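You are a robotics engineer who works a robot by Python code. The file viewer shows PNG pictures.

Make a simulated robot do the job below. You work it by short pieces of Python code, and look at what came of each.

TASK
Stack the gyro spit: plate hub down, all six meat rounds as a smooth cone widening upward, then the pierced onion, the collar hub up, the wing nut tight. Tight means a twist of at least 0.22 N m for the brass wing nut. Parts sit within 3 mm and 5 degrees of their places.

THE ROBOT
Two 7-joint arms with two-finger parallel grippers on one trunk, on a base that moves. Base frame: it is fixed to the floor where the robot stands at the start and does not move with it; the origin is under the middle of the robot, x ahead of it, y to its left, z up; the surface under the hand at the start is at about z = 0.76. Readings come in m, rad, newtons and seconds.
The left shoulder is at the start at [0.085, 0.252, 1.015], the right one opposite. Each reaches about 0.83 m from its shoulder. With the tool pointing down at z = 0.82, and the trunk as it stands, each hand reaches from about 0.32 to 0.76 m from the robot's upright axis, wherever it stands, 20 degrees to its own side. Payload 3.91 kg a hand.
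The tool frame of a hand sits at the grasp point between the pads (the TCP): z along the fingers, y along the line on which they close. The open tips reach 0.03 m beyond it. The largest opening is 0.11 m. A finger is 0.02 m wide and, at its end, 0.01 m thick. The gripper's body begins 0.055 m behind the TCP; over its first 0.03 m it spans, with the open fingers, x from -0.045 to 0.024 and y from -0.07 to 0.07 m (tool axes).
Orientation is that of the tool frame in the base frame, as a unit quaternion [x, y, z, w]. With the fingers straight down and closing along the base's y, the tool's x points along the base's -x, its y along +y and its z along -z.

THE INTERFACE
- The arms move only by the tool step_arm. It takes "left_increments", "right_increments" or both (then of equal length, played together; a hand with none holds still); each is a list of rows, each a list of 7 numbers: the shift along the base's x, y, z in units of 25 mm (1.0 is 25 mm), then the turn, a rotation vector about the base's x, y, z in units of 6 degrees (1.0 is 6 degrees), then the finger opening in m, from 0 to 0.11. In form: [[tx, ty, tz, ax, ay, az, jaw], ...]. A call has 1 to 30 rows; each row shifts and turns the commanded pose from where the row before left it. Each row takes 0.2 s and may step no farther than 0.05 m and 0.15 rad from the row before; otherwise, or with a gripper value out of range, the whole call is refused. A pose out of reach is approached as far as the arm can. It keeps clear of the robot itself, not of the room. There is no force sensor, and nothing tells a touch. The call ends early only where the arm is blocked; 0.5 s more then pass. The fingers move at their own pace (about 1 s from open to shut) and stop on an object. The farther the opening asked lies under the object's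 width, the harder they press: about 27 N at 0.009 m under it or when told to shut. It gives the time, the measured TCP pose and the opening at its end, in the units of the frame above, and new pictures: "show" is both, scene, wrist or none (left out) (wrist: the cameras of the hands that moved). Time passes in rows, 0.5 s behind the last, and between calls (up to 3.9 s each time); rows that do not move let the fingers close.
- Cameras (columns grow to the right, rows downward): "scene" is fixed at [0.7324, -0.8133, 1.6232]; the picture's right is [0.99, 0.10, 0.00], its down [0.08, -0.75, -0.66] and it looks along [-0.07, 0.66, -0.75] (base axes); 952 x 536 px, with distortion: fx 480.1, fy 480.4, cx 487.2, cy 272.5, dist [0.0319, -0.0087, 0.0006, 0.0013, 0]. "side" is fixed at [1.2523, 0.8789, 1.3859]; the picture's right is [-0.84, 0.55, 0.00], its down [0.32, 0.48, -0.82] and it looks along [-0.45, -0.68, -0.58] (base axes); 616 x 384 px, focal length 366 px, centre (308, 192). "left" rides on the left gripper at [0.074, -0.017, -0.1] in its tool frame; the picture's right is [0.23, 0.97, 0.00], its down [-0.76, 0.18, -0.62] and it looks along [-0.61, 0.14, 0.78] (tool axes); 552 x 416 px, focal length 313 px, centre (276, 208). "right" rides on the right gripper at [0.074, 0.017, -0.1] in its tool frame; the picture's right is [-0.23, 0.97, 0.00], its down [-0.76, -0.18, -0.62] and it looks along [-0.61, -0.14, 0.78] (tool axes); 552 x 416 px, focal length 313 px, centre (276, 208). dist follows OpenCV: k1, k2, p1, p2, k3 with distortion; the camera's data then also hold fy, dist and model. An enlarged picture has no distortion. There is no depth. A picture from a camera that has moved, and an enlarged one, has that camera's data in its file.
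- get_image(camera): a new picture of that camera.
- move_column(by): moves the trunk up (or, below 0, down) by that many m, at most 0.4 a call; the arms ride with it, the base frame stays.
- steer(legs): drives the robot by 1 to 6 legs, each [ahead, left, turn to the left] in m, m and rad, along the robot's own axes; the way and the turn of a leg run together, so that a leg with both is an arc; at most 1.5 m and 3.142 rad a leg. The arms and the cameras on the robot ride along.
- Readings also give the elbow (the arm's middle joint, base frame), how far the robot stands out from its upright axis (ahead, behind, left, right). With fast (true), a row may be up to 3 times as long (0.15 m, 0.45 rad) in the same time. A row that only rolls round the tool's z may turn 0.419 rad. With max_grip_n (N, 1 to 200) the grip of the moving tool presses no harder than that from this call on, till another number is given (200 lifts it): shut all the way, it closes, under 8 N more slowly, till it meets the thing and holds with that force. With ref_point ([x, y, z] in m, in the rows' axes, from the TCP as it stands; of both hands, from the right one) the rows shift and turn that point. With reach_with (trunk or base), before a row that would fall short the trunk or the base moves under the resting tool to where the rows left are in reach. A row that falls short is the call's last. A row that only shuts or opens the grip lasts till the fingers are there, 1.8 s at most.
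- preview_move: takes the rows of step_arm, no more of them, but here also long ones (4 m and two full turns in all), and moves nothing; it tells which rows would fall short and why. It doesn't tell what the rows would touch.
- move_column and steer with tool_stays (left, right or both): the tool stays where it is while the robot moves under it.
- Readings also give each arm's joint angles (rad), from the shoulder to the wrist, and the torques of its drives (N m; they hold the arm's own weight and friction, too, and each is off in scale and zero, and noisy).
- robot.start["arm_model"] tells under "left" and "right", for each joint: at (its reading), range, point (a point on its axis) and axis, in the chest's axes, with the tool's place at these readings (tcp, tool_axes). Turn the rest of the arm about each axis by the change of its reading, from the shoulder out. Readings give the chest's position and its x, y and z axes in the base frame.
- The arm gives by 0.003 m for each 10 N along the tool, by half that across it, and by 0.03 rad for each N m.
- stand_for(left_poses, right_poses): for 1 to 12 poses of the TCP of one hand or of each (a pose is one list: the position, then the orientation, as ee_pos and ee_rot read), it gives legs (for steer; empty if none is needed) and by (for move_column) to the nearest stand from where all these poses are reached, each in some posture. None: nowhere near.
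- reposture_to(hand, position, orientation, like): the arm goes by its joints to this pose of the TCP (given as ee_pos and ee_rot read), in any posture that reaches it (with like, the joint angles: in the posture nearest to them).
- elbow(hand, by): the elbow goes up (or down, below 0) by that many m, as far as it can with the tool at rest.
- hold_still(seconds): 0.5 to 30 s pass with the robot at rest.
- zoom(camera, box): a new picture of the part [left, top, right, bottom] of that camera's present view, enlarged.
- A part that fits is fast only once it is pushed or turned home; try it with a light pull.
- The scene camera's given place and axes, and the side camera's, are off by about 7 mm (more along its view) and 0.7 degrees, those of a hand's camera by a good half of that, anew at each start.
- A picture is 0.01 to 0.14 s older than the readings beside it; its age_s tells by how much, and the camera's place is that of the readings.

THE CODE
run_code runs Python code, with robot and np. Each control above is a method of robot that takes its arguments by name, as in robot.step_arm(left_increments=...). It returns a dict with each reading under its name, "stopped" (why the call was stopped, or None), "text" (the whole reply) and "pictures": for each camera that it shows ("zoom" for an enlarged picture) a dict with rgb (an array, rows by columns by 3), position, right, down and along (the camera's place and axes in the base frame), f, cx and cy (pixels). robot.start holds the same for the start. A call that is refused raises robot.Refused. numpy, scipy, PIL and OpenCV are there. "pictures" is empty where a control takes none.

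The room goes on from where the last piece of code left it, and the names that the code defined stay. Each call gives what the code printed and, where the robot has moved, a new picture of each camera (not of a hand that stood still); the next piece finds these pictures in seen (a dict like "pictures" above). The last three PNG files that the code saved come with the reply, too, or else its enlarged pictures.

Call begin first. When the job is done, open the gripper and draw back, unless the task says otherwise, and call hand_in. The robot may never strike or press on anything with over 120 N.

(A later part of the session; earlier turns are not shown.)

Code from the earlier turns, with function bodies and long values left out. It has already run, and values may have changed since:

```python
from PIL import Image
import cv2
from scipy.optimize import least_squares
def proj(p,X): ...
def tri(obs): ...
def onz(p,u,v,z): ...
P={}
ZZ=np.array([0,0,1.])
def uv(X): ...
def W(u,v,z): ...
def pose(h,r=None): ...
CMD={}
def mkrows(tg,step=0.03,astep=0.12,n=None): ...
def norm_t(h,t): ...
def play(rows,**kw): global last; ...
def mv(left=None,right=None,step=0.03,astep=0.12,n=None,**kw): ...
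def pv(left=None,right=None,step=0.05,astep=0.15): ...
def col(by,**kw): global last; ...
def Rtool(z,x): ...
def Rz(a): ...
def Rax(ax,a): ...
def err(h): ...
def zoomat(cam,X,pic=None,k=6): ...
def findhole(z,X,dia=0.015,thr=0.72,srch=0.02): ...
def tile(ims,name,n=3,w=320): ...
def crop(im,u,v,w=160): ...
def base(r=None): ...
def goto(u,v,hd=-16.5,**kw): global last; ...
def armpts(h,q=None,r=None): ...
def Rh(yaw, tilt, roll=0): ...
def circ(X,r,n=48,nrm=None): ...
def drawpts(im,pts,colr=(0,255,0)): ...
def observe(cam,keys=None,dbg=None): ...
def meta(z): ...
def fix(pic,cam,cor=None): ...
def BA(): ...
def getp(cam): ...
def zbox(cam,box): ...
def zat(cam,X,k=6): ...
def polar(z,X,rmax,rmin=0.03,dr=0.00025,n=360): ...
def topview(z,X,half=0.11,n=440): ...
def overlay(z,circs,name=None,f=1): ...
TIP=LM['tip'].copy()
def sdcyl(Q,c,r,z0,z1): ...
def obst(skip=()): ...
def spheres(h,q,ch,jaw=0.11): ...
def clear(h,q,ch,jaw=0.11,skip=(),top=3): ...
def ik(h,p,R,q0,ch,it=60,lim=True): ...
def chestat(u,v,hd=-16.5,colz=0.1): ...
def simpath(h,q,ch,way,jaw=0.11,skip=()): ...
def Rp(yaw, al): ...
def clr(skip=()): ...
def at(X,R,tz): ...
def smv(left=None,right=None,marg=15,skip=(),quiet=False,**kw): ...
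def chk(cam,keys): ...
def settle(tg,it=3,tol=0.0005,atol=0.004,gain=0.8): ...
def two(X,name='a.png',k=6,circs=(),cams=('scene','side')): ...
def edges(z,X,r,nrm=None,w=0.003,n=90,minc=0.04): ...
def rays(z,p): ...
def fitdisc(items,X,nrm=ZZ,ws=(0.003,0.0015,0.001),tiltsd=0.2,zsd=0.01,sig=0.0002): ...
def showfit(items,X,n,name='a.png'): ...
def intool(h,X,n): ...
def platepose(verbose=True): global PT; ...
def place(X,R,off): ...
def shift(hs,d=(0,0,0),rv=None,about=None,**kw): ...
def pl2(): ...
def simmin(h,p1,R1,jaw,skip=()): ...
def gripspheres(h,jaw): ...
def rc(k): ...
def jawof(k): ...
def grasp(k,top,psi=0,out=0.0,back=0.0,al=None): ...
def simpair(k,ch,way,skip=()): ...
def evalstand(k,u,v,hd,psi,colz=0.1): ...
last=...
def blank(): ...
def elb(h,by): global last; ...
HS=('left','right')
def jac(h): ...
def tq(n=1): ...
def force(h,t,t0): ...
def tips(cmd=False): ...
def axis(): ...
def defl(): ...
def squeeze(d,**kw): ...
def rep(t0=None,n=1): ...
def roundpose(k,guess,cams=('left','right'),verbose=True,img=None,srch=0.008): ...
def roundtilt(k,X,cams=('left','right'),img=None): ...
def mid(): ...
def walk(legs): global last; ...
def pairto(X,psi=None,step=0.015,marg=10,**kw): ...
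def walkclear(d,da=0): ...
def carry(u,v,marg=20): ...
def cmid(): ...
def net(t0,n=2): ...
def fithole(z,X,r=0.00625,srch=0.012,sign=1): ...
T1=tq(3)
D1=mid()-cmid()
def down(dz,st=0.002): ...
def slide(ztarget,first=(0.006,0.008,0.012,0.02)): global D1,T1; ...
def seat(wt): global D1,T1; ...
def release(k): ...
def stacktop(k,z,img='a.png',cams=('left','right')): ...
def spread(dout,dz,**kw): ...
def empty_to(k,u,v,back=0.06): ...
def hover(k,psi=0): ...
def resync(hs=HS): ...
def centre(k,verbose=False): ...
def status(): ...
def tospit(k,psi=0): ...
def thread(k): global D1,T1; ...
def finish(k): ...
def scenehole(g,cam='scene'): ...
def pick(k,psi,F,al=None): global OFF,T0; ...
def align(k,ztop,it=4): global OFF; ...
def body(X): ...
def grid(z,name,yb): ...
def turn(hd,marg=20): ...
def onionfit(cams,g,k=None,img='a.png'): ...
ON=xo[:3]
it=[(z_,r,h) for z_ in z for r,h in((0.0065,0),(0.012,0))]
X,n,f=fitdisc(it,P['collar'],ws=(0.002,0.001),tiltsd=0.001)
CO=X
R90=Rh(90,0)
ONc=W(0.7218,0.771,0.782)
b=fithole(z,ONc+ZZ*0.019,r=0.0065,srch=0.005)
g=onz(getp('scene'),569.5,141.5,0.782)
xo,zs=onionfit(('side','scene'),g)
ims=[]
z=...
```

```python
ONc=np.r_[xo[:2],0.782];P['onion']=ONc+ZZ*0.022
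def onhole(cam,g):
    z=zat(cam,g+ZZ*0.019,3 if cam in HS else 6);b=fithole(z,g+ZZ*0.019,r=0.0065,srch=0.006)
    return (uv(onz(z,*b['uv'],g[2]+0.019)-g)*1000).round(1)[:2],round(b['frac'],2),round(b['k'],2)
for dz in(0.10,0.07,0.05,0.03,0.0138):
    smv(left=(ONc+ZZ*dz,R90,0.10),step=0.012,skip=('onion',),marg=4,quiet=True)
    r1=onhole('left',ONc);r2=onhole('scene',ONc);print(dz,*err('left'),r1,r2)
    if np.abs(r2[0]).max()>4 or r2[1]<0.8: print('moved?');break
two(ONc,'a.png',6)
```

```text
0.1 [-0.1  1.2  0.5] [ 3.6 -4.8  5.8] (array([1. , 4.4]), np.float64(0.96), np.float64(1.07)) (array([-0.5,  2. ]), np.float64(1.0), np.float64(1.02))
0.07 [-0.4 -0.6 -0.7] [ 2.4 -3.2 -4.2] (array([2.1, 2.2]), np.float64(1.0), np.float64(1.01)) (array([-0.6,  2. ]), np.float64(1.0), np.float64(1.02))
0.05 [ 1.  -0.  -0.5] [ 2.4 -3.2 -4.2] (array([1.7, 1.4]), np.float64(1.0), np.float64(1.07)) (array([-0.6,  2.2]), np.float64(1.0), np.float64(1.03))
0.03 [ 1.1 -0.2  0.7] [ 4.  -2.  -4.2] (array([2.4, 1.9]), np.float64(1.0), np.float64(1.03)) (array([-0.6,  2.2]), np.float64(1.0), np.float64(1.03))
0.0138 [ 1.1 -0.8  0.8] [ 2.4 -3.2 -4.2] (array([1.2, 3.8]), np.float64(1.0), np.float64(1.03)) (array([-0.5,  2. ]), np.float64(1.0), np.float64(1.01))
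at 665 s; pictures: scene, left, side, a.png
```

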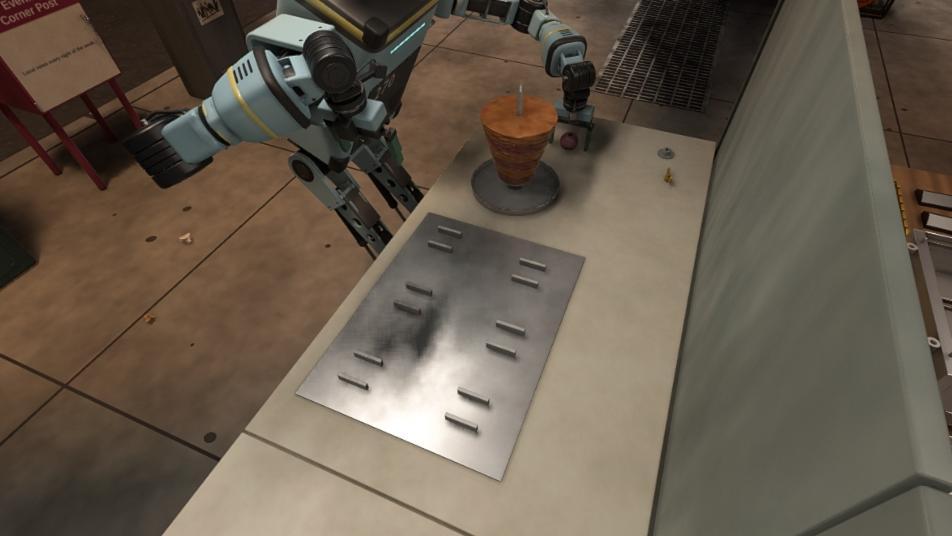

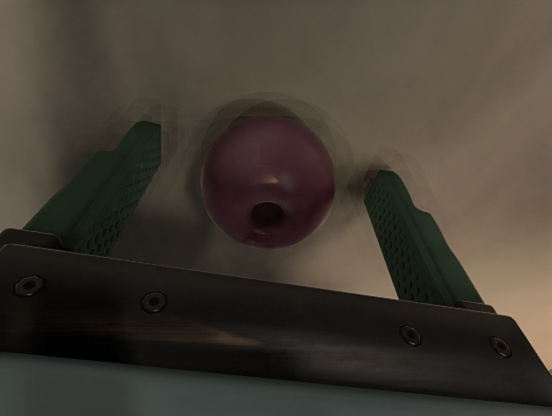

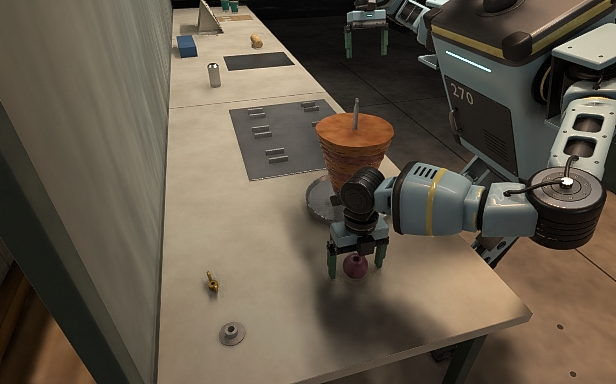

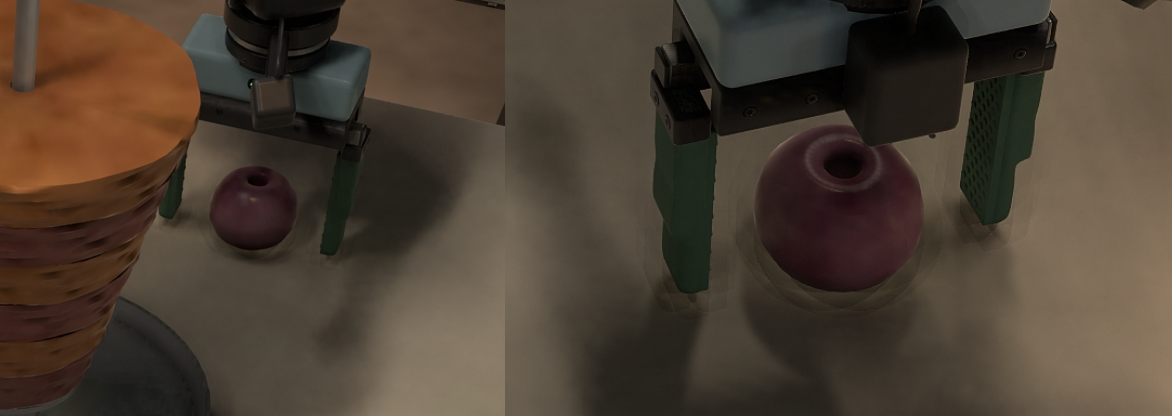

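```python
shift(['left'],W(0.0003,0.0012,0))
mv(left=(None,None,0.068));mv(left=(None,None,0.0),max_grip_n=12);mv(left=(None,),n=3);print(last['left_finger_gap'])
def onbore(g,cams=('left','side','scene'),img=None):
    obs=[];ims=[]
    for c in cams:
        z=zat(c,g,3 if c in HS else 6)
        if z is None: continue
        b=fithole(z,g,r=0.0066,srch=0.005);ims.append(crop(drawpts(z['rgb'],b['pts']),*b['uv'],320))
        if b['frac']>0.85 and 0.88<b['k']<1.15: obs.append((z,*b['uv']))
    if img: tile(ims,img,len(ims),400)
    X,e=tri(obs);p,R=pose('left');print(' bore',uv(X),e,'in tool',(R.T@(X-p)*1000).round(1));return X
Xb=onbore(ONc+ZZ*0.020);p,R=pose('left');OT=R.T@(Xb-p)
shift(['left'],ZZ*0.03,step=0.008);p,R=pose('left');onbore(p+R@OT,img='a.png');print(last['left_finger_gap'])
```

```text
0.0554
 bore [0.6897 0.693  0.8027] [2.4, 0.9, 1.6] in tool [ 1.7 -0.  -5.4]
 bore [0.6896 0.6933 0.8315] [2.2, 0.8, 1.5] in tool [ 1.5 -1.  -4.6]
0.0554
at 670 s; pictures: scene, left, side, a.png
```

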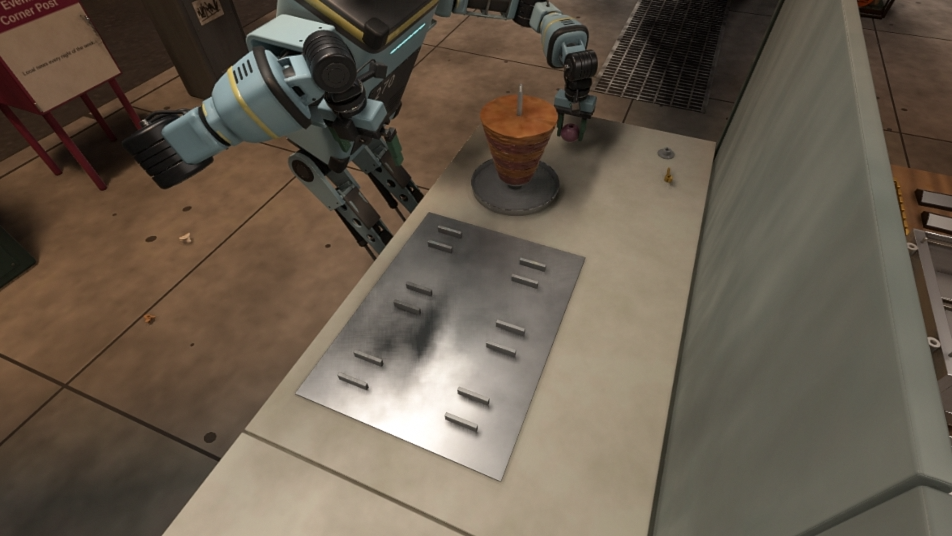

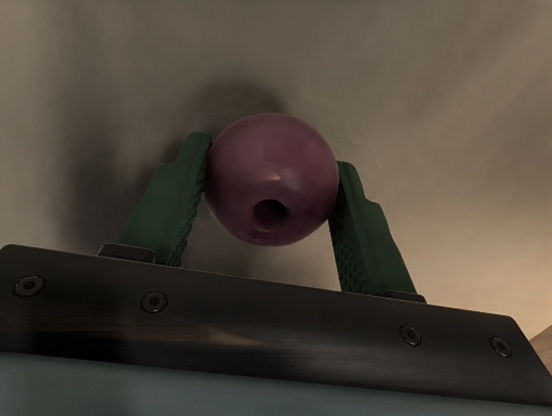

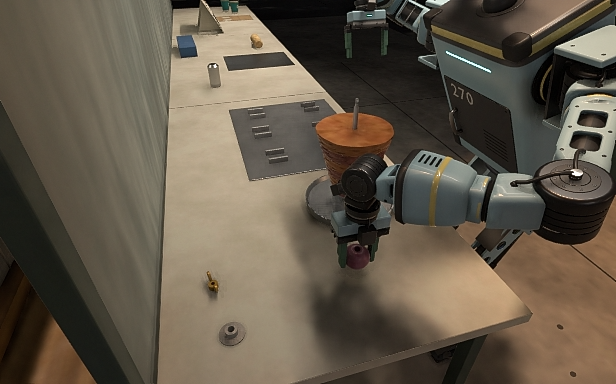

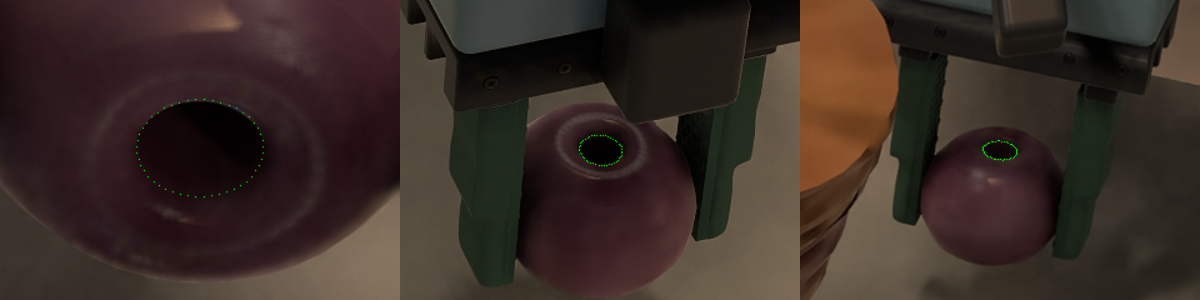

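```python
smv(left=(W(0.70,0.72,0.93),R90),step=0.02,skip=('onion',))
col(0.08)
smv(left=(W(0.68,0.68,1.135),R90),step=0.02,skip=('onion',))
smv(left=(np.r_[TIP[:2],1.135],R90),step=0.02,skip=('onion',))
smv(left=(np.r_[TIP[:2],1.113],R90),step=0.008,skip=('onion',),marg=5)
p,R=pose('left');Xb=onbore(p+R@OT,('side','scene'));print(uv(Xb-TIP)*1000);print(onhole('left',p-ZZ*0.0145))
xo,zs=onionfit(('side','scene'),p-ZZ*0.0145);print(uv(xo[:3]-TIP)*1000)
two(TIP+ZZ*0.02,'a.png',6,[(np.r_[TIP[:2],xo[2]],0.0283)])
```

```text
left [0.7017 0.7192 0.9298] [ 1.4 -1.2 -0.2] [ 2.4 -3.2 -4.2] [1.929, 0.817, -1.429, 1.62, -1.653, 1.63, -0.784] [(113, 'sB', 'cam'), (134, 'sC', 'cam'), (142, 'table', 'finger')]
left [0.6787 0.6796 1.1354] [-1.3 -0.1  0.4] [-2.8  0.4 -0.2] [1.939, 0.689, -1.384, 1.524, -1.513, 1.812, -0.726] [(179, 'sB', 'finger'), (205, 'sC', 'finger'), (226, 'spit', 'cam')]
left [0.6038 0.4459 1.1347] [ 0.1 -0.1 -0.3] [-4.4 -0.8 -0.2] [1.958, 0.213, -1.398, 1.566, -1.466, 1.765, -0.201] [(45, 'spit', 'finger'), (115, 'sB', 'finger'), (145, 'sC', 'finger')]
left [0.6045 0.4455 1.1136] [ 0.6 -0.6  0.6] [-4.4 -0.8 -0.2] [1.927, 0.218, -1.419, 1.583, -1.496, 1.735, -0.197] [(29, 'spit', 'finger'), (94, 'sB', 'finger'), (124, 'sC', 'finger')]
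 bore [ 0.9478 -0.6263  1.6503] [0.0] in tool [1073.9 -344.6 -531.7]
[  344.0836 -1072.2416   585.008 ]
(array([0.7, 2.8]), np.float64(1.0), np.float64(1.03))
onion [0.6017 0.4441 1.1025] [0.0268 0.0225] 0.30383795309168443
[-1.9675 -1.842  37.1985]
at 679 s; pictures: scene, right, left, side, a.png
```

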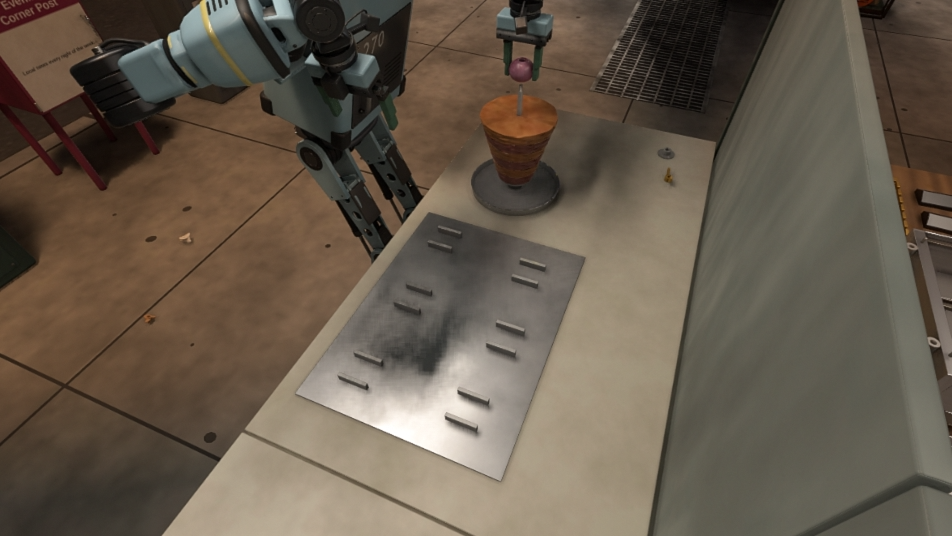

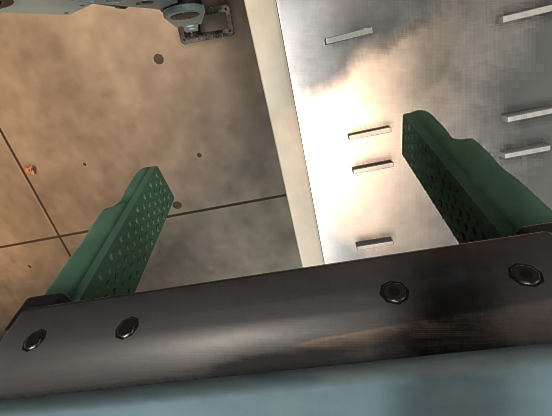

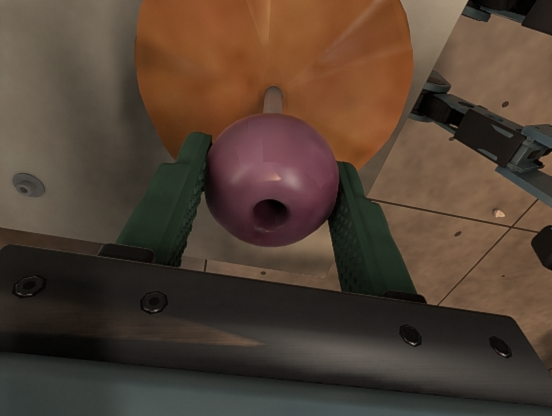

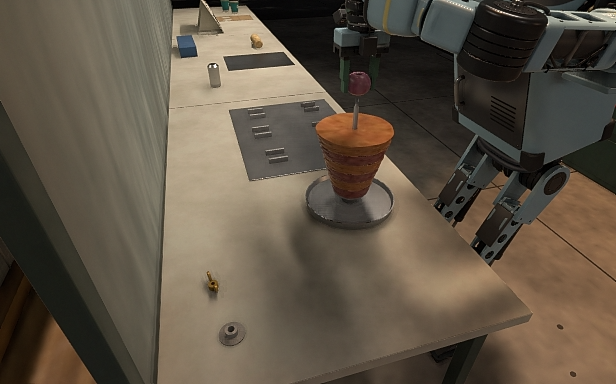

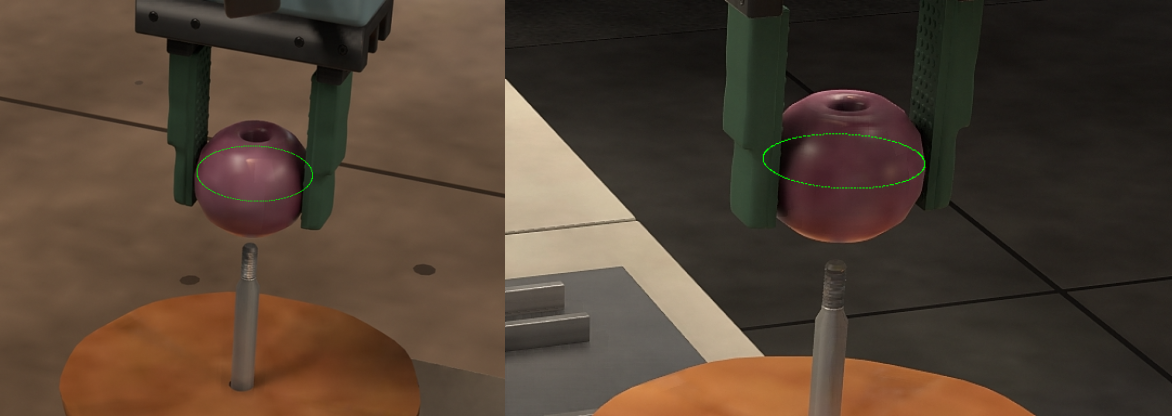

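```python
def tq1(h,n=2):
    o=[last[h+'_joint torques']]
    for i in range(n-1): mv(**{h:(None,)});o.append(last[h+'_joint torques'])
    return {h:np.mean(o,0)}
COR_T=np.array([0,0,0.02])
def zero1(h='left'):
    global T1,D1
    T1=tq1(h,3);D1=pose(h)[0]-CMD[h][0]
def down1(dz,st=0.002,h='left'):
    shift([h],-ZZ*dz,step=st);F=force(h,tq1(h),T1);dd=uv(pose(h)[0]-CMD[h][0]-D1)*1000
    print('z %.4f'%pose(h)[0][2],'xy',(uv(pose(h)[0]-TIP)[:2]*1000).round(1),'F',F.round(1),'dev',dd.round(1),'gap',last[h+'_finger_gap']);return F,dd
shift(['left'],W(0.0005,0.0003,-0.002));zero1()
for dz in(0.006,0.004,0.004,0.006,0.008,0.008,0.01,0.012,0.012,0.008):
    F,dd=down1(dz)
    if F[2]<-4 or dd[2]>3: print('resisting');break
two(TIP-ZZ*0.03,'a.png',6)
```

```text
z 1.1063 xy [ 0.3 -0.4] F [0.2 0.3 0.1] dev [-1.8 -0.9 -0.5] gap 0.0554
z 1.1010 xy [0.6 0.7] F [0.1 0.4 0.3] dev [-1.5  0.3 -1.8] gap 0.0554
z 1.0979 xy [0.8 2. ] F [ 0.1  0.3 -0. ] dev [-1.4  1.6 -0.9] gap 0.0554
z 1.0920 xy [0.1 0.4] F [-0.3  0.  -0. ] dev [-2.1 -0.1 -0.8] gap 0.0554
z 1.0841 xy [-0.7  1.3] F [-0.2  0.2 -0.4] dev [-2.9  0.8 -0.7] gap 0.0554
z 1.0761 xy [-0.4  2.4] F [-0.9 -0.5 -0.5] dev [-2.6  2.  -0.7] gap 0.0554
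z 1.0664 xy [0.3 1.1] F [-0.1 -0.2 -0.2] dev [-1.8  0.6 -0.4] gap 0.0554
z 1.0539 xy [0.7 1.4] F [-0.6 -0.   0.4] dev [-1.4  0.9 -0.9] gap 0.0553
z 1.0434 xy [0.7 0.5] F [-0.2 -0.7 -0.2] dev [-1.5  0.1  0.6] gap 0.0553
z 1.0332 xy [ 0.6 -0.1] F [-0.4 -0.1  0.1] dev [-1.6 -0.6 -1.6] gap 0.0553
at 694 s; pictures: scene, left, side, a.png
```

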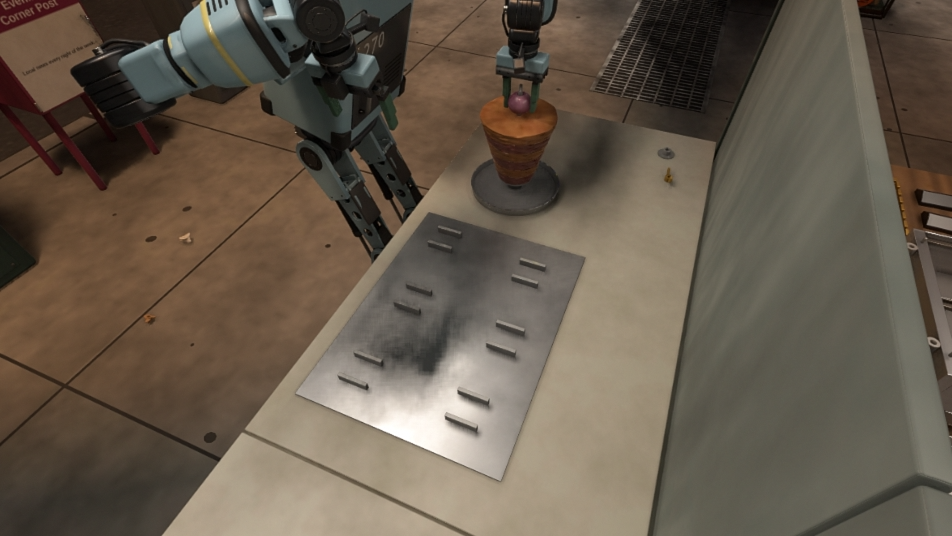

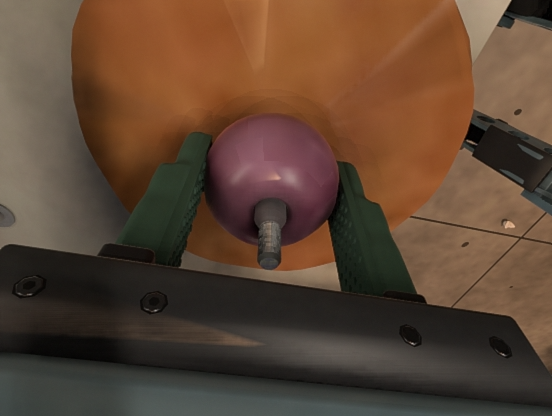

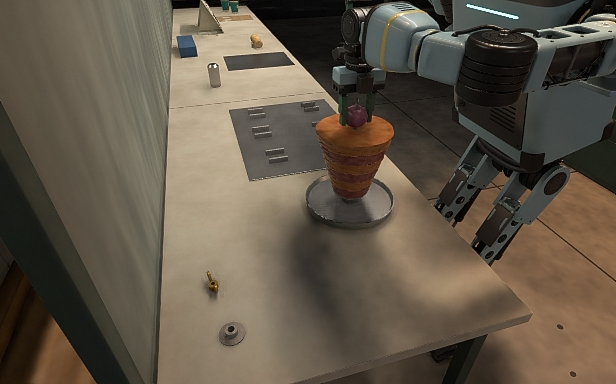

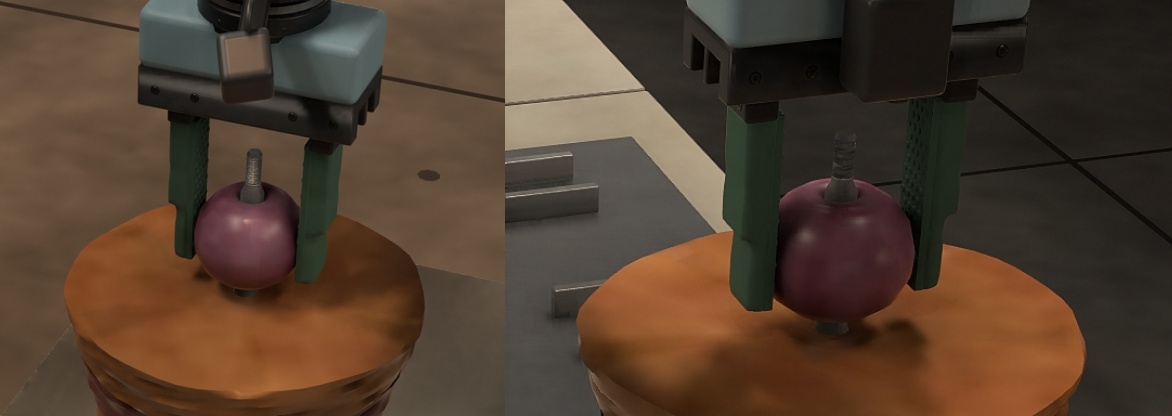

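```python
zero1()
for i in range(6):
    F,dd=down1(0.002 if i else 0.004)
    if F[2]<-1.8: break
shift(['left'],ZZ*0.0005);mv(left=(None,None,0.08),n=2)
_obst=obst
def obst(skip=()):
    o=_obst(('onion',));o['onion']=(TIP,0.029,0.988,1.036);o['collar']=(CO,0.025,0.75,0.774);o['nut']=(P['nut'],0.035,0.75,0.79)
    return {k:v for k,v in o.items() if k not in skip}
shift(['left'],ZZ*0.10,step=0.015)
two(TIP-ZZ*0.03,'a.png',6)
for u,v,hd,cz in[(0.21,0.52,-40,0.1),(0.2,0.55,-35,0.06),(0.2,0.55,-45,0.1)]:
    print(u,v,hd,cz);ch=chestat(u,v,hd-16.5,cz)
    q,e=ik('left',W(0.85,0.7,1.0),Rh(45,0),last['left_joint angles'],ch,200)
    simpath('left',q,ch,[(CO+ZZ*0.1,Rh(45,0)),(CO+ZZ*0.02,Rh(45,0)),(P['nut']+ZZ*0.1,Rh(0,0)),(P['nut']+ZZ*0.02,Rh(0,0)),(W(0.85,0.6,1.12),Rh(45,0)),(TIP+ZZ*0.05,Rh(90,0))],0.06,('collar','nut'))
```

```text
z 1.0307 xy [0.5 0.8] F [ 0.   0.2 -0.1] dev [0.  0.9 1.4] gap 0.0553
z 1.0292 xy [0.4 0.9] F [ 0.5 -0.3 -0.9] dev [-0.1  1.   1.9] gap 0.0553
z 1.0265 xy [1.4 1.6] F [ 0.2 -0.2 -0.6] dev [0.9 1.7 1.2] gap 0.0553
z 1.0256 xy [-0.2  0.8] F [ 1. -2. -1.] dev [-0.7  0.9  2.3] gap 0.0553
z 1.0243 xy [0.9 2.3] F [ 0.5 -1.2 -4.1] dev [0.4 2.4 3. ] gap 0.0553
0.21 0.52 -40 0.1
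   left [0.972 0.766 0.874] err 0.0 [ 1.8   1.46 -1.41  1.23 -1.56  1.46 -1.89] [(44, 'wall', 'body'), (63, 'wall', 'wrist'), (85, 'table', 'finger'), (174, 'sB', 'upper')]
   left [0.972 0.766 0.794] err 0.0 [ 1.67  1.39 -1.49  1.15 -1.5   1.25 -1.92] [(5, 'table', 'finger'), (44, 'wall', 'body'), (63, 'wall', 'wrist'), (166, 'table', 'wrist')]
   left [0.995 0.642 0.871] err 0.0 [ 1.87  1.18 -1.42  1.13 -1.62  1.5  -2.5 ] [(16, 'table', 'finger'), (40, 'wall', 'palm'), (40, 'wall', 'wrist'), (43, 'wall', 'body')]
   left [0.995 0.642 0.791] err 0.0 [ 1.73  1.13 -1.46  1.04 -1.6   1.32 -2.54] [(2, 'table', 'finger'), (40, 'wall', 'palm'), (40, 'wall', 'wrist'), (142, 'sB', 'upper')]
   left [0.85 0.6  1.12] err 0.0 [ 2.62  1.28 -1.64  1.67 -1.36  2.01 -1.22] [(27, 'table', 'finger'), (52, 'wall', 'palm'), (52, 'wall', 'wrist'), (85, 'wall', 'body')]
   left [0.604 0.446 1.115] err 0.0 [ 2.73  0.87 -1.62  2.2  -0.97  1.68  0.48] [(21, 'spit', 'finger'), (49, 'onion', 'finger'), (95, 'sB', 'finger'), (125, 'sC', 'finger')]
0.2 0.55 -35 0.06
   left [0.972 0.766 0.874] err 0.0 [ 1.91  1.25 -1.3   1.16 -1.66  1.61 -1.85] [(44, 'wall', 'body'), (63, 'wall', 'wrist'), (85, 'table', 'finger'), (192, 'sB', 'upper')]
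   left [0.972 0.766 0.794] err 0.0 [ 1.77  1.22 -1.35  1.12 -1.63  1.42 -1.86] [(5, 'table', 'finger'), (44, 'wall', 'body'), (63, 'wall', 'wrist'), (166, 'table', 'wrist')]
   left [0.995 0.642 0.871] err 0.0 [ 1.98  0.95 -1.34  0.98 -1.7   1.62 -2.51] [(16, 'table', 'finger'), (40, 'wall', 'palm'), (40, 'wall', 'wrist'), (43, 'wall', 'body')]
   left [0.995 0.642 0.791] err 0.0 [ 1.84  0.92 -1.36  0.92 -1.7   1.46 -2.54] [(2, 'table', 'finger'), (40, 'wall', 'palm'), (40, 'wall', 'wrist'), (155, 'sB', 'upper')]
   left [0.85 0.6  1.12] err 0.0 [ 2.65  1.02 -1.61  1.47 -1.32  2.01 -1.25] [(27, 'table', 'finger'), (52, 'wall', 'palm'), (52, 'wall', 'wrist'), (85, 'wall', 'body')]
   left [0.604 0.446 1.115] err 0.0 [ 2.78  0.67 -1.61  1.97 -0.94  1.71  0.37] [(21, 'spit', 'finger'), (49, 'onion', 'finger'), (95, 'sB', 'finger'), (125, 'sC', 'finger')]
0.2 0.55 -45 0.1
   left [0.972 0.766 0.874] err 0.0 [ 1.81  1.54 -1.44  1.25 -1.54  1.43 -1.86] [(44, 'wall', 'body'), (63, 'wall', 'wrist'), (85, 'table', 'finger'), (183, 'sB', 'upper')]
   left [0.972 0.766 0.794] err 0.0 [ 1.68  1.47 -1.54  1.17 -1.46  1.21 -1.89] [(5, 'table', 'finger'), (44, 'wall', 'body'), (63, 'wall', 'wrist'), (166, 'table', 'wrist')]
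   left [0.995 0.642 0.871] err 0.0 [ 1.88  1.26 -1.45  1.14 -1.6   1.48 -2.48] [(16, 'table', 'finger'), (40, 'wall', 'palm'), (40, 'wall', 'wrist'), (43, 'wall', 'body')]
   left [0.995 0.642 0.791] err 0.0 [ 1.73  1.2  -1.49  1.05 -1.56  1.3  -2.51] [(2, 'table', 'finger'), (40, 'wall', 'palm'), (40, 'wall', 'wrist'), (150, 'sB', 'upper')]
   left [0.85 0.6  1.12] err 0.1 [ 2.76  1.33 -1.78  1.67 -1.36  2.   -1.2 ] [(27, 'table', 'finger'), (52, 'wall', 'palm'), (52, 'wall', 'wrist'), (85, 'wall', 'body')]
   left [0.604 0.446 1.115] err 0.0 [ 2.82  0.9  -1.76  2.17 -0.96  1.65  0.47] [(21, 'spit', 'finger'), (49, 'onion', 'finger'), (95, 'sB', 'finger'), (125, 'sC', 'finger')]
at 702 s; pictures: scene, left, side, a.png
```

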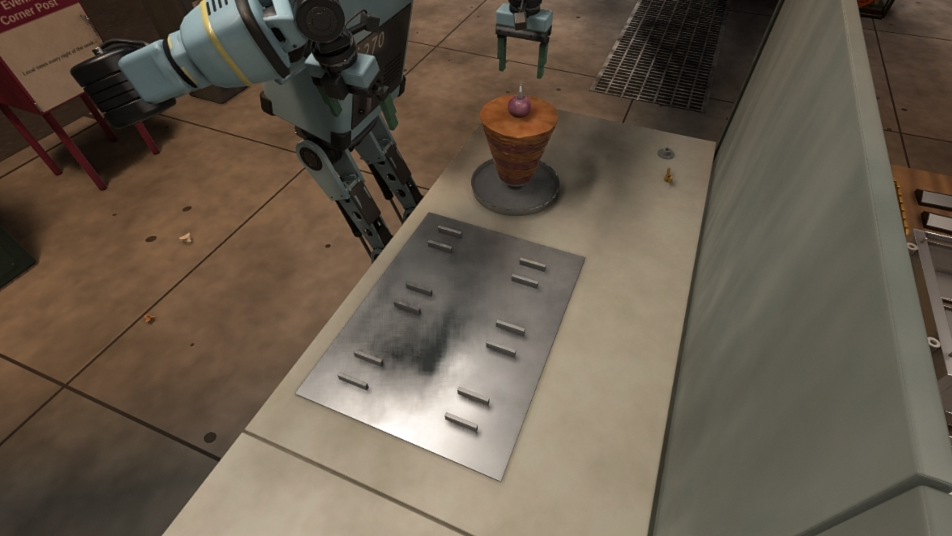

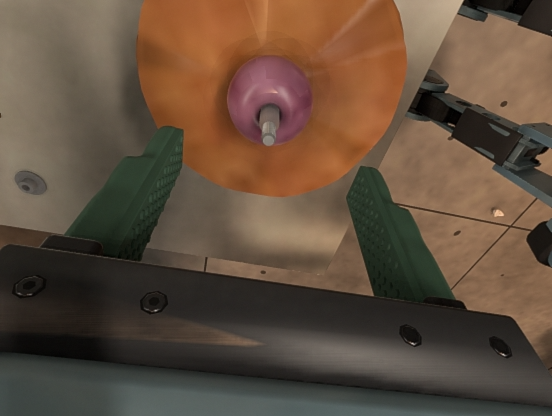

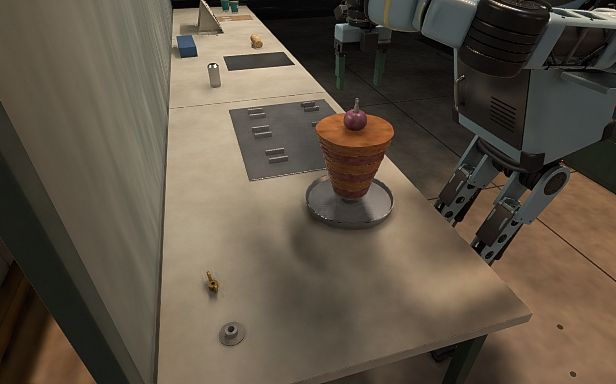

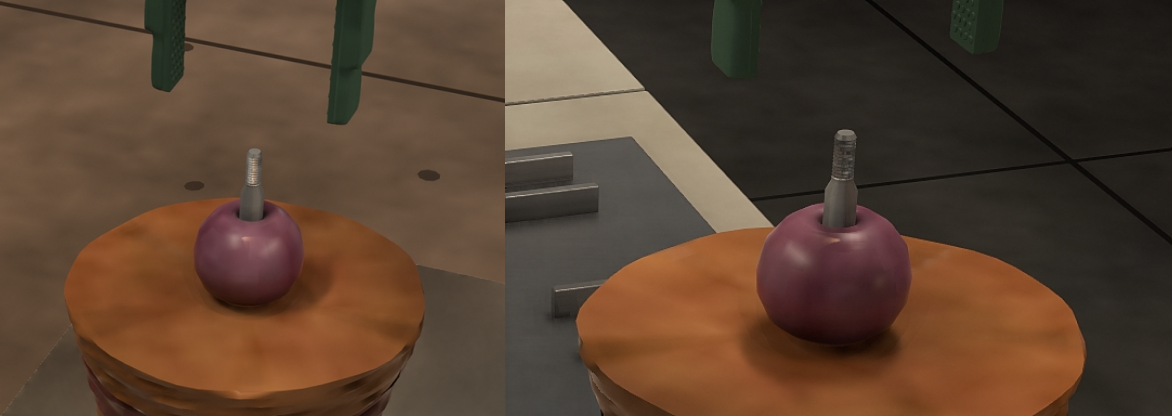

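```python
s_=getp('scene');d_=getp('side')
for px in[(713,143),(690,300),(650,530)]: print('wall scene',uv(onz(s_,*px,0.758)))
for px in[(159,380),(163,250),(168,110)]: print('wall side',uv(onz(d_,*px,0.758)))
for px in[(215,100),(245,80),(157,152),(105,188),(36,262)]: print('floor',uv(onz(s_,*px,0)))
print('floor side',uv(onz(d_,525,235,0)),uv(onz(d_,612,275,0)))
print('leg',uv(onz(d_,465,345,0.72)))
z=zbox('scene',[640,0,900,200]);im=z['rgb'].copy()
for zz in np.arange(0.758,1.3,0.02):
    for v_ in(0.895,0.7): cv2.circle(im,tuple(int(a) for a in proj(z,W(1.1,v_,zz))),2,(0,255,0),-1)
Image.fromarray(im).save('a.png')
```

```text
wall scene [1.0962 0.8844 0.758 ]
wall scene [1.1062 0.2246 0.758 ]
wall scene [ 1.1009 -0.2851  0.758 ]
wall side [1.1029 0.8184 0.758 ]
wall side [1.1032 0.4899 0.758 ]
wall side [ 1.1011 -0.3968  0.758 ]
floor [-1.7635  1.4361  0.    ]
floor [-1.7647  1.7184  0.    ]
floor [-1.6575  0.8685  0.    ]
floor [-1.652   0.5269  0.    ]
floor [-1.4896  0.0331  0.    ]
floor side [-0.6426  0.0895  0.    ] [-0.8339  0.4518  0.    ]
leg [0.5368 0.8964 0.72  ]
at 702 s; pictures: a.png
```

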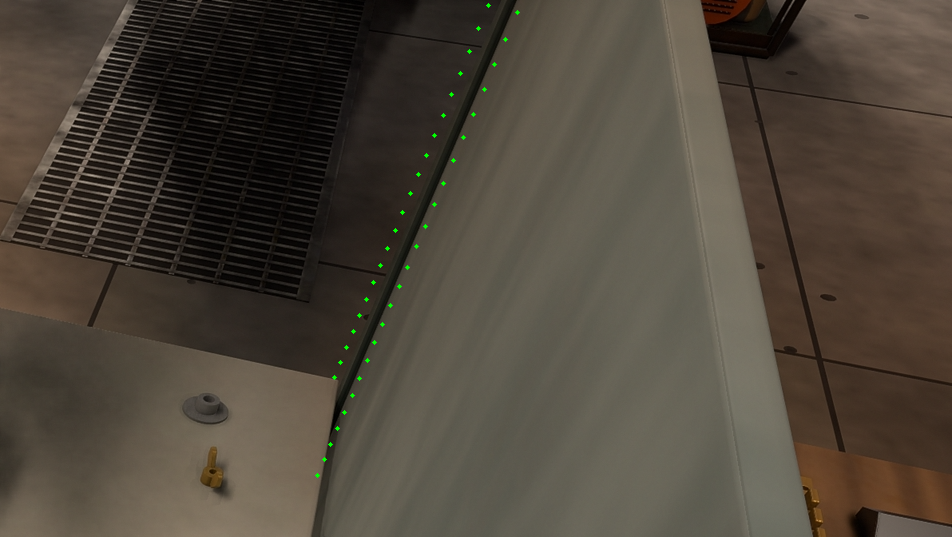

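```python
smv(left=(W(0.53,0.86,1.13),Rh(90,0),0.06))
turn(-35);carry(0.19,0.55);clr()
col(-0.11)
smv(left=(W(0.88,0.74,0.95),Rh(30,0),0.06),step=0.025);resync(('left',))
RC=Rh(15,0)
smv(left=(CO+ZZ*0.085,RC,0.06),step=0.02,skip=('collar',))
def colfit(g,cams,img='a.png',disc=0.025):
    z=[zat(c,g,3 if c in HS else 6) for c in cams];it=[(z_,r,h) for z_ in z for r,h in((0.0065,0),(0.012,0),(disc,-0.0125))]
    X,n,f=fitdisc(it,g,ws=(0.003,0.002,0.001),tiltsd=0.003,zsd=0.0005);print(' collar',uv(X),uv(n),round(f,2));showfit(it,X,n,img);return X
X=colfit(CO,('left',));colfit(CO,('side',),'b.png')
```

```text
left [0.5276 0.8603 1.1326] [-2.2  0.9  2.6] [-4.4 -0.8 -1.4] [1.845, 1.379, -1.248, 2.009, -1.429, 1.854, -0.925] [(326, 'sB', 'cam'), (342, 'table', 'finger'), (346, 'onion', 'cam')]
 turn clearance (124, 'sB', 'finger')
base uv [0.1545 0.443 ] -34.84 None t 707.4
 walk clearance (127, 'sB', 'finger')
base uv [0.1862 0.5501] -34.72 None t 709.4
  clear left [(197, 'sB', 'finger'), (221, 'sC', 'finger'), (225, 'spit', 'cam')]
  clear right [(397, 'table', 'finger'), (436, 'sB', 'finger'), (454, 'sC', 'finger')]
left [0.8795 0.7362 0.9469] [-1.5 -3.5 -3.1] [ 0.5 -4.   0.9] [1.417, 1.318, -0.63, 1.585, -1.731, 1.85, -1.845] [(144, 'wall', 'body'), (150, 'nut', 'finger'), (157, 'wall', 'wrist')]
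left [0.9698 0.7646 0.8584] [-2.2 -0.9 -0.4] [-1.9  6.   4.2] [1.508, 1.087, -0.735, 1.018, -1.95, 1.689, -2.475] [(62, 'wall', 'body'), (63, 'wall', 'wrist'), (65, 'nut', 'finger')]
 collar [0.9726 0.7681 0.7755] [0.0142 0.0096 0.9999] 0.95
 collar [0.9714 0.7718 0.7818] [ 0.0136 -0.016   0.9998] 0.93
at 718 s; pictures: scene, right, left, side, a.png, b.png
```

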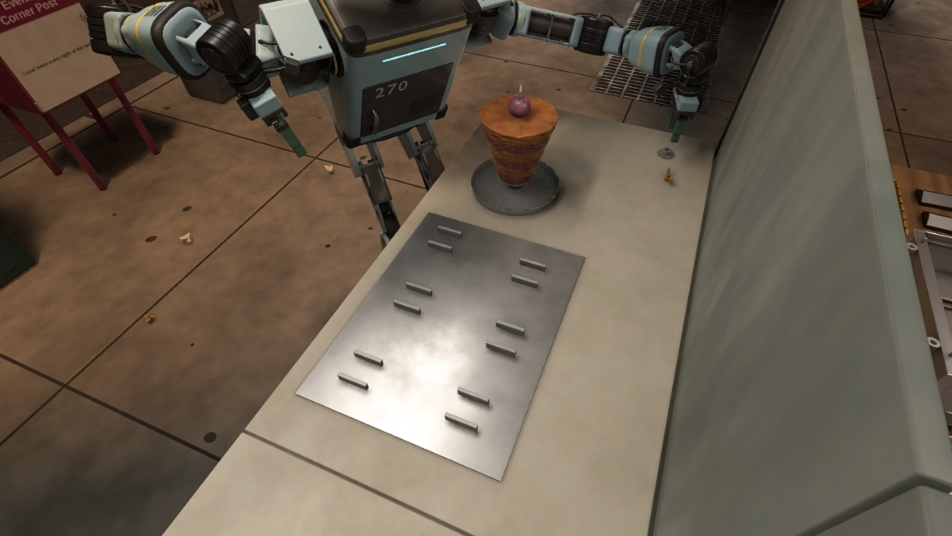

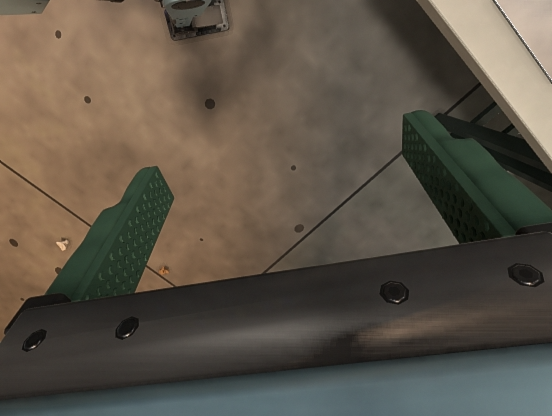

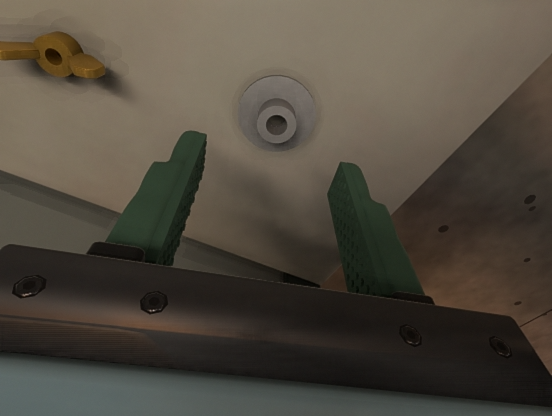

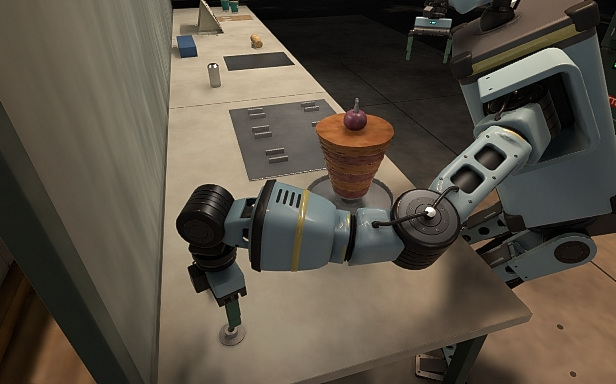

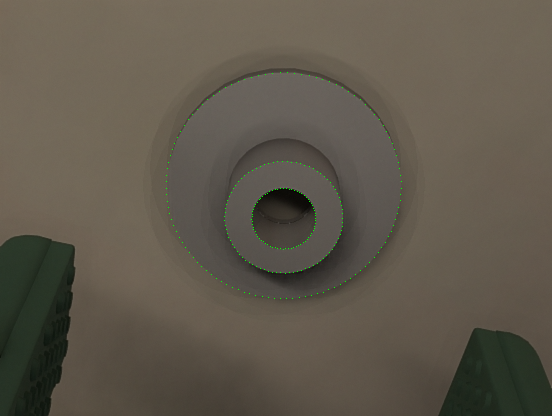

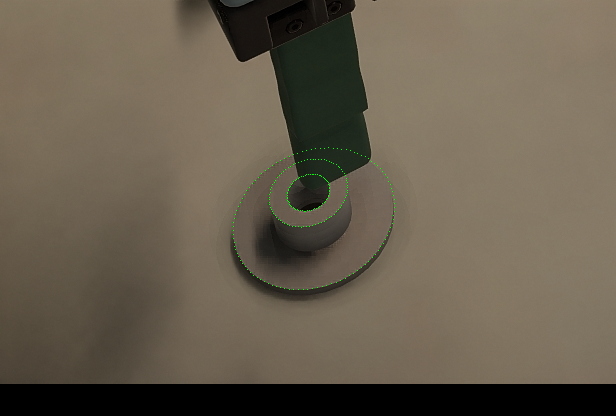

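```python
CO=W(0.9722,0.7675,0.7745)
ok=True
for dz in(0.05,0.032):
    smv(left=(CO+ZZ*dz,RC,0.045),step=0.01,skip=('collar',),marg=4,quiet=True);X=colfit(CO,('left',))
    if np.linalg.norm(X-CO)>0.004: ok=False;break
if ok:
    zero1();smv(left=(CO+ZZ*0.021,RC,0.045),step=0.004,skip=('collar',),marg=3);settle({'left':(CO+ZZ*0.0208,RC)},it=2,tol=0.0008,atol=0.008)
    print(force('left',tq1('left'),T1));X=colfit(CO,('left',));p,R=pose('left');print(R.T@(X-p)*1000)
    if np.linalg.norm(X-CO)<0.004:
        mv(left=(None,None,0.032));mv(left=(None,None,0.0),max_grip_n=15);mv(left=(None,),n=3);print(last['left_finger_gap'])
        X=colfit(CO,('left',));p,R=pose('left');CT=R.T@(X-p);print(CT*1000)
        shift(['left'],ZZ*0.03,step=0.008);p,R=pose('left');X=colfit(p+R@CT,('left',));print(R.T@(X-p)*1000,last['left_finger_gap'])
    two(pose('left')[0]-ZZ*0.02,'b.png',6)
```

```text
collar [0.9739 0.7698 0.7753] [0.0113 0.0074 0.9999] 0.94
 collar [0.9726 0.7674 0.775 ] [0.0127 0.0022 0.9999] 0.91
left [0.9725 0.7684 0.7941] [ 0.6  0.8 -1.4] [0.1 6.  2.2] [1.421, 1.045, -0.756, 0.937, -1.948, 1.553, -2.512] [(7, 'table', 'finger'), (56, 'nut', 'finger'), (62, 'wall', 'body')]
 settle left [3.  0.2 0. ] [ 0.5 -1.9  2.2]
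[-0.1957 -0.2915 -0.2763]
 collar [0.9745 0.7682 0.7755] [ 0.0163 -0.0003  0.9999] 0.9
[ 0.4791  0.5962 19.6987]
0.0225
 collar [0.973  0.7672 0.775 ] [0.0097 0.0006 1.    ] 0.88
[ 2.3511 -0.1696 20.2825]
 collar [0.9727 0.7658 0.8053] [0.0196 0.0012 0.9998] 0.84
[ 2.4302 -1.1655 21.7721] 0.0224
at 727 s; pictures: scene, left, side, a.png, b.png
```

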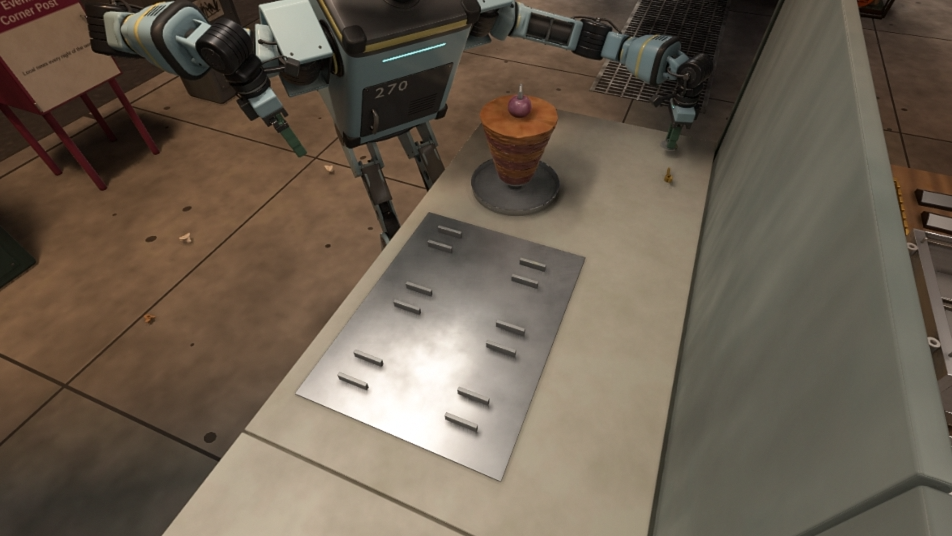

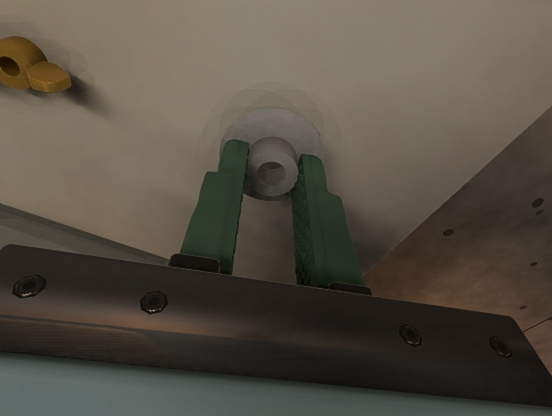

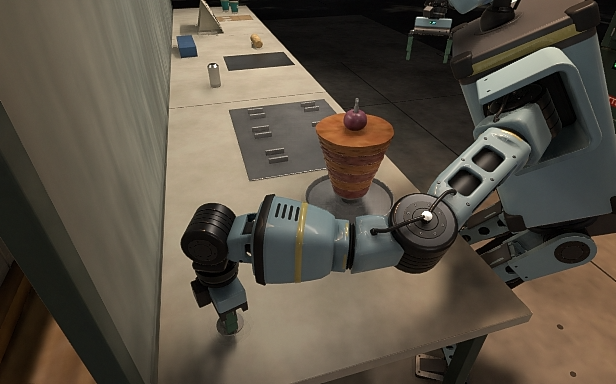

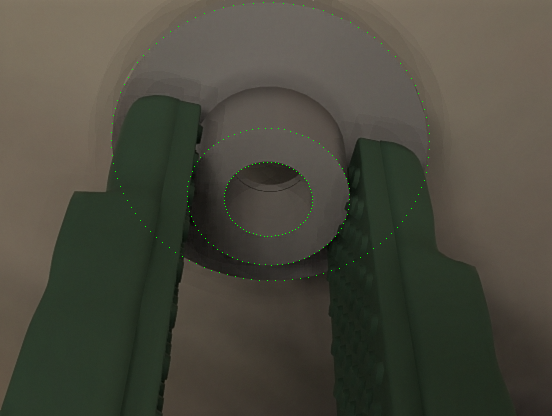

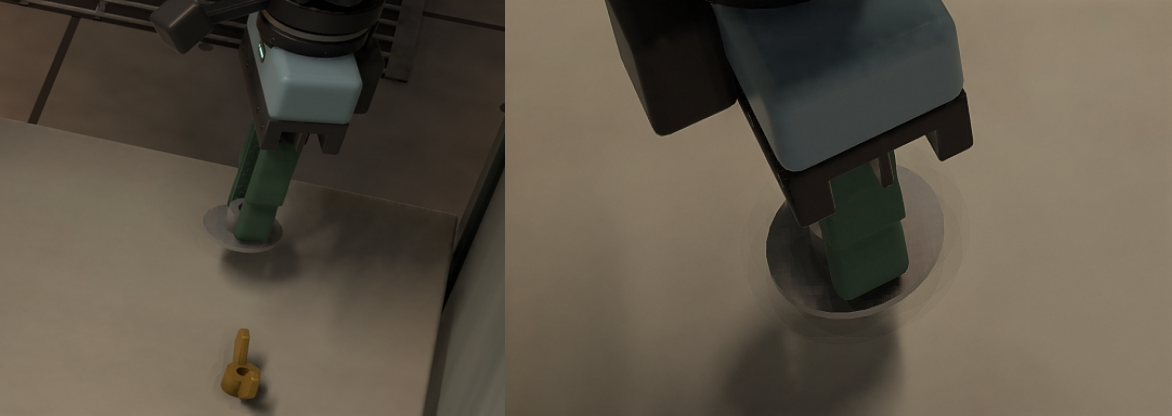

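```python
CT=np.array([0.0024,-0.0006,0.021])
smv(left=(W(0.88,0.74,0.93),Rh(45,0)),step=0.02,skip=('collar',))
col(0.11);elb('left',0.08)
smv(left=(W(0.76,0.64,1.12),Rh(70,0)),step=0.02,skip=('collar',))
smv(left=place(TIP+ZZ*0.045,R90,CT),step=0.02,skip=('collar',))
smv(left=place(TIP+ZZ*0.023,R90,CT),step=0.008,skip=('collar',),marg=2)
def colfit2(g,cams=('scene','side'),img='a.png'):
    z=[zat(c,g,3 if c in HS else 6) for c in cams];it=[(z_,r,h) for z_ in z for r,h in((0.0065,0),(0.012,0),(0.025,-0.0125))]
    X,n,f=fitdisc(it,g,ws=(0.002,0.0015,0.001),tiltsd=0.03,zsd=0.003);print(' collar-tip',(uv(X-TIP)*1000).round(2),uv(n),round(f,2));showfit(it,X,n,img);return X,n
p,R=pose('left');X,n=colfit2(p+R@CT);print(R.T@(X-p)*1000);colfit2(p+R@CT,('left',),'b.png')
```

```text
left [0.8791 0.741  0.9288] [-0.6  1.2 -1.2] [-4.4  1.  -4.6] [1.354, 1.335, -0.625, 1.59, -1.724, 1.792, -1.595] [(138, 'wall', 'body'), (140, 'table', 'finger'), (147, 'nut', 'finger')]
elbow left [2.007, 1.293, -1.756, 1.433, -1.524, 1.541, -1.616] [0.6323 0.9248 1.2342] [ 0.  -1.1  1.6] [0. 0. 0.]
left [0.7608 0.6394 1.1219] [ 0.6 -0.8  1.9] [-3.6  2.7 -2.9] [2.133, 1.255, -1.653, 1.887, -1.422, 1.724, -0.681] [(174, 'sB', 'finger'), (199, 'sC', 'finger'), (213, 'onion', 'finger')]
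left [0.6036 0.4474 1.1323] [ 0.2 -1.   1. ] [-1.6  8.8 -5.8] [2.22, 0.707, -1.674, 2.025, -1.264, 1.564, 0.335] [(37, 'spit', 'finger'), (65, 'onion', 'finger'), (112, 'sB', 'finger')]
left [0.6039 0.4463 1.1112] [ 0.2 -2.1  1.9] [-1.6  8.8 -5.8] [2.183, 0.709, -1.693, 2.044, -1.309, 1.534, 0.346] [(17, 'spit', 'finger'), (44, 'onion', 'finger'), (91, 'sB', 'finger')]
 collar-tip [-0.17 -4.47 25.3 ] [ 0.0003 -0.0026  1.    ] 0.42
[ 4.7857  0.1847 20.617 ]
 collar-tip [-0.21  0.52 24.91] [0.0031 0.0247 0.9997] 0.91
at 739 s; pictures: scene, right, left, side, a.png, b.png
```

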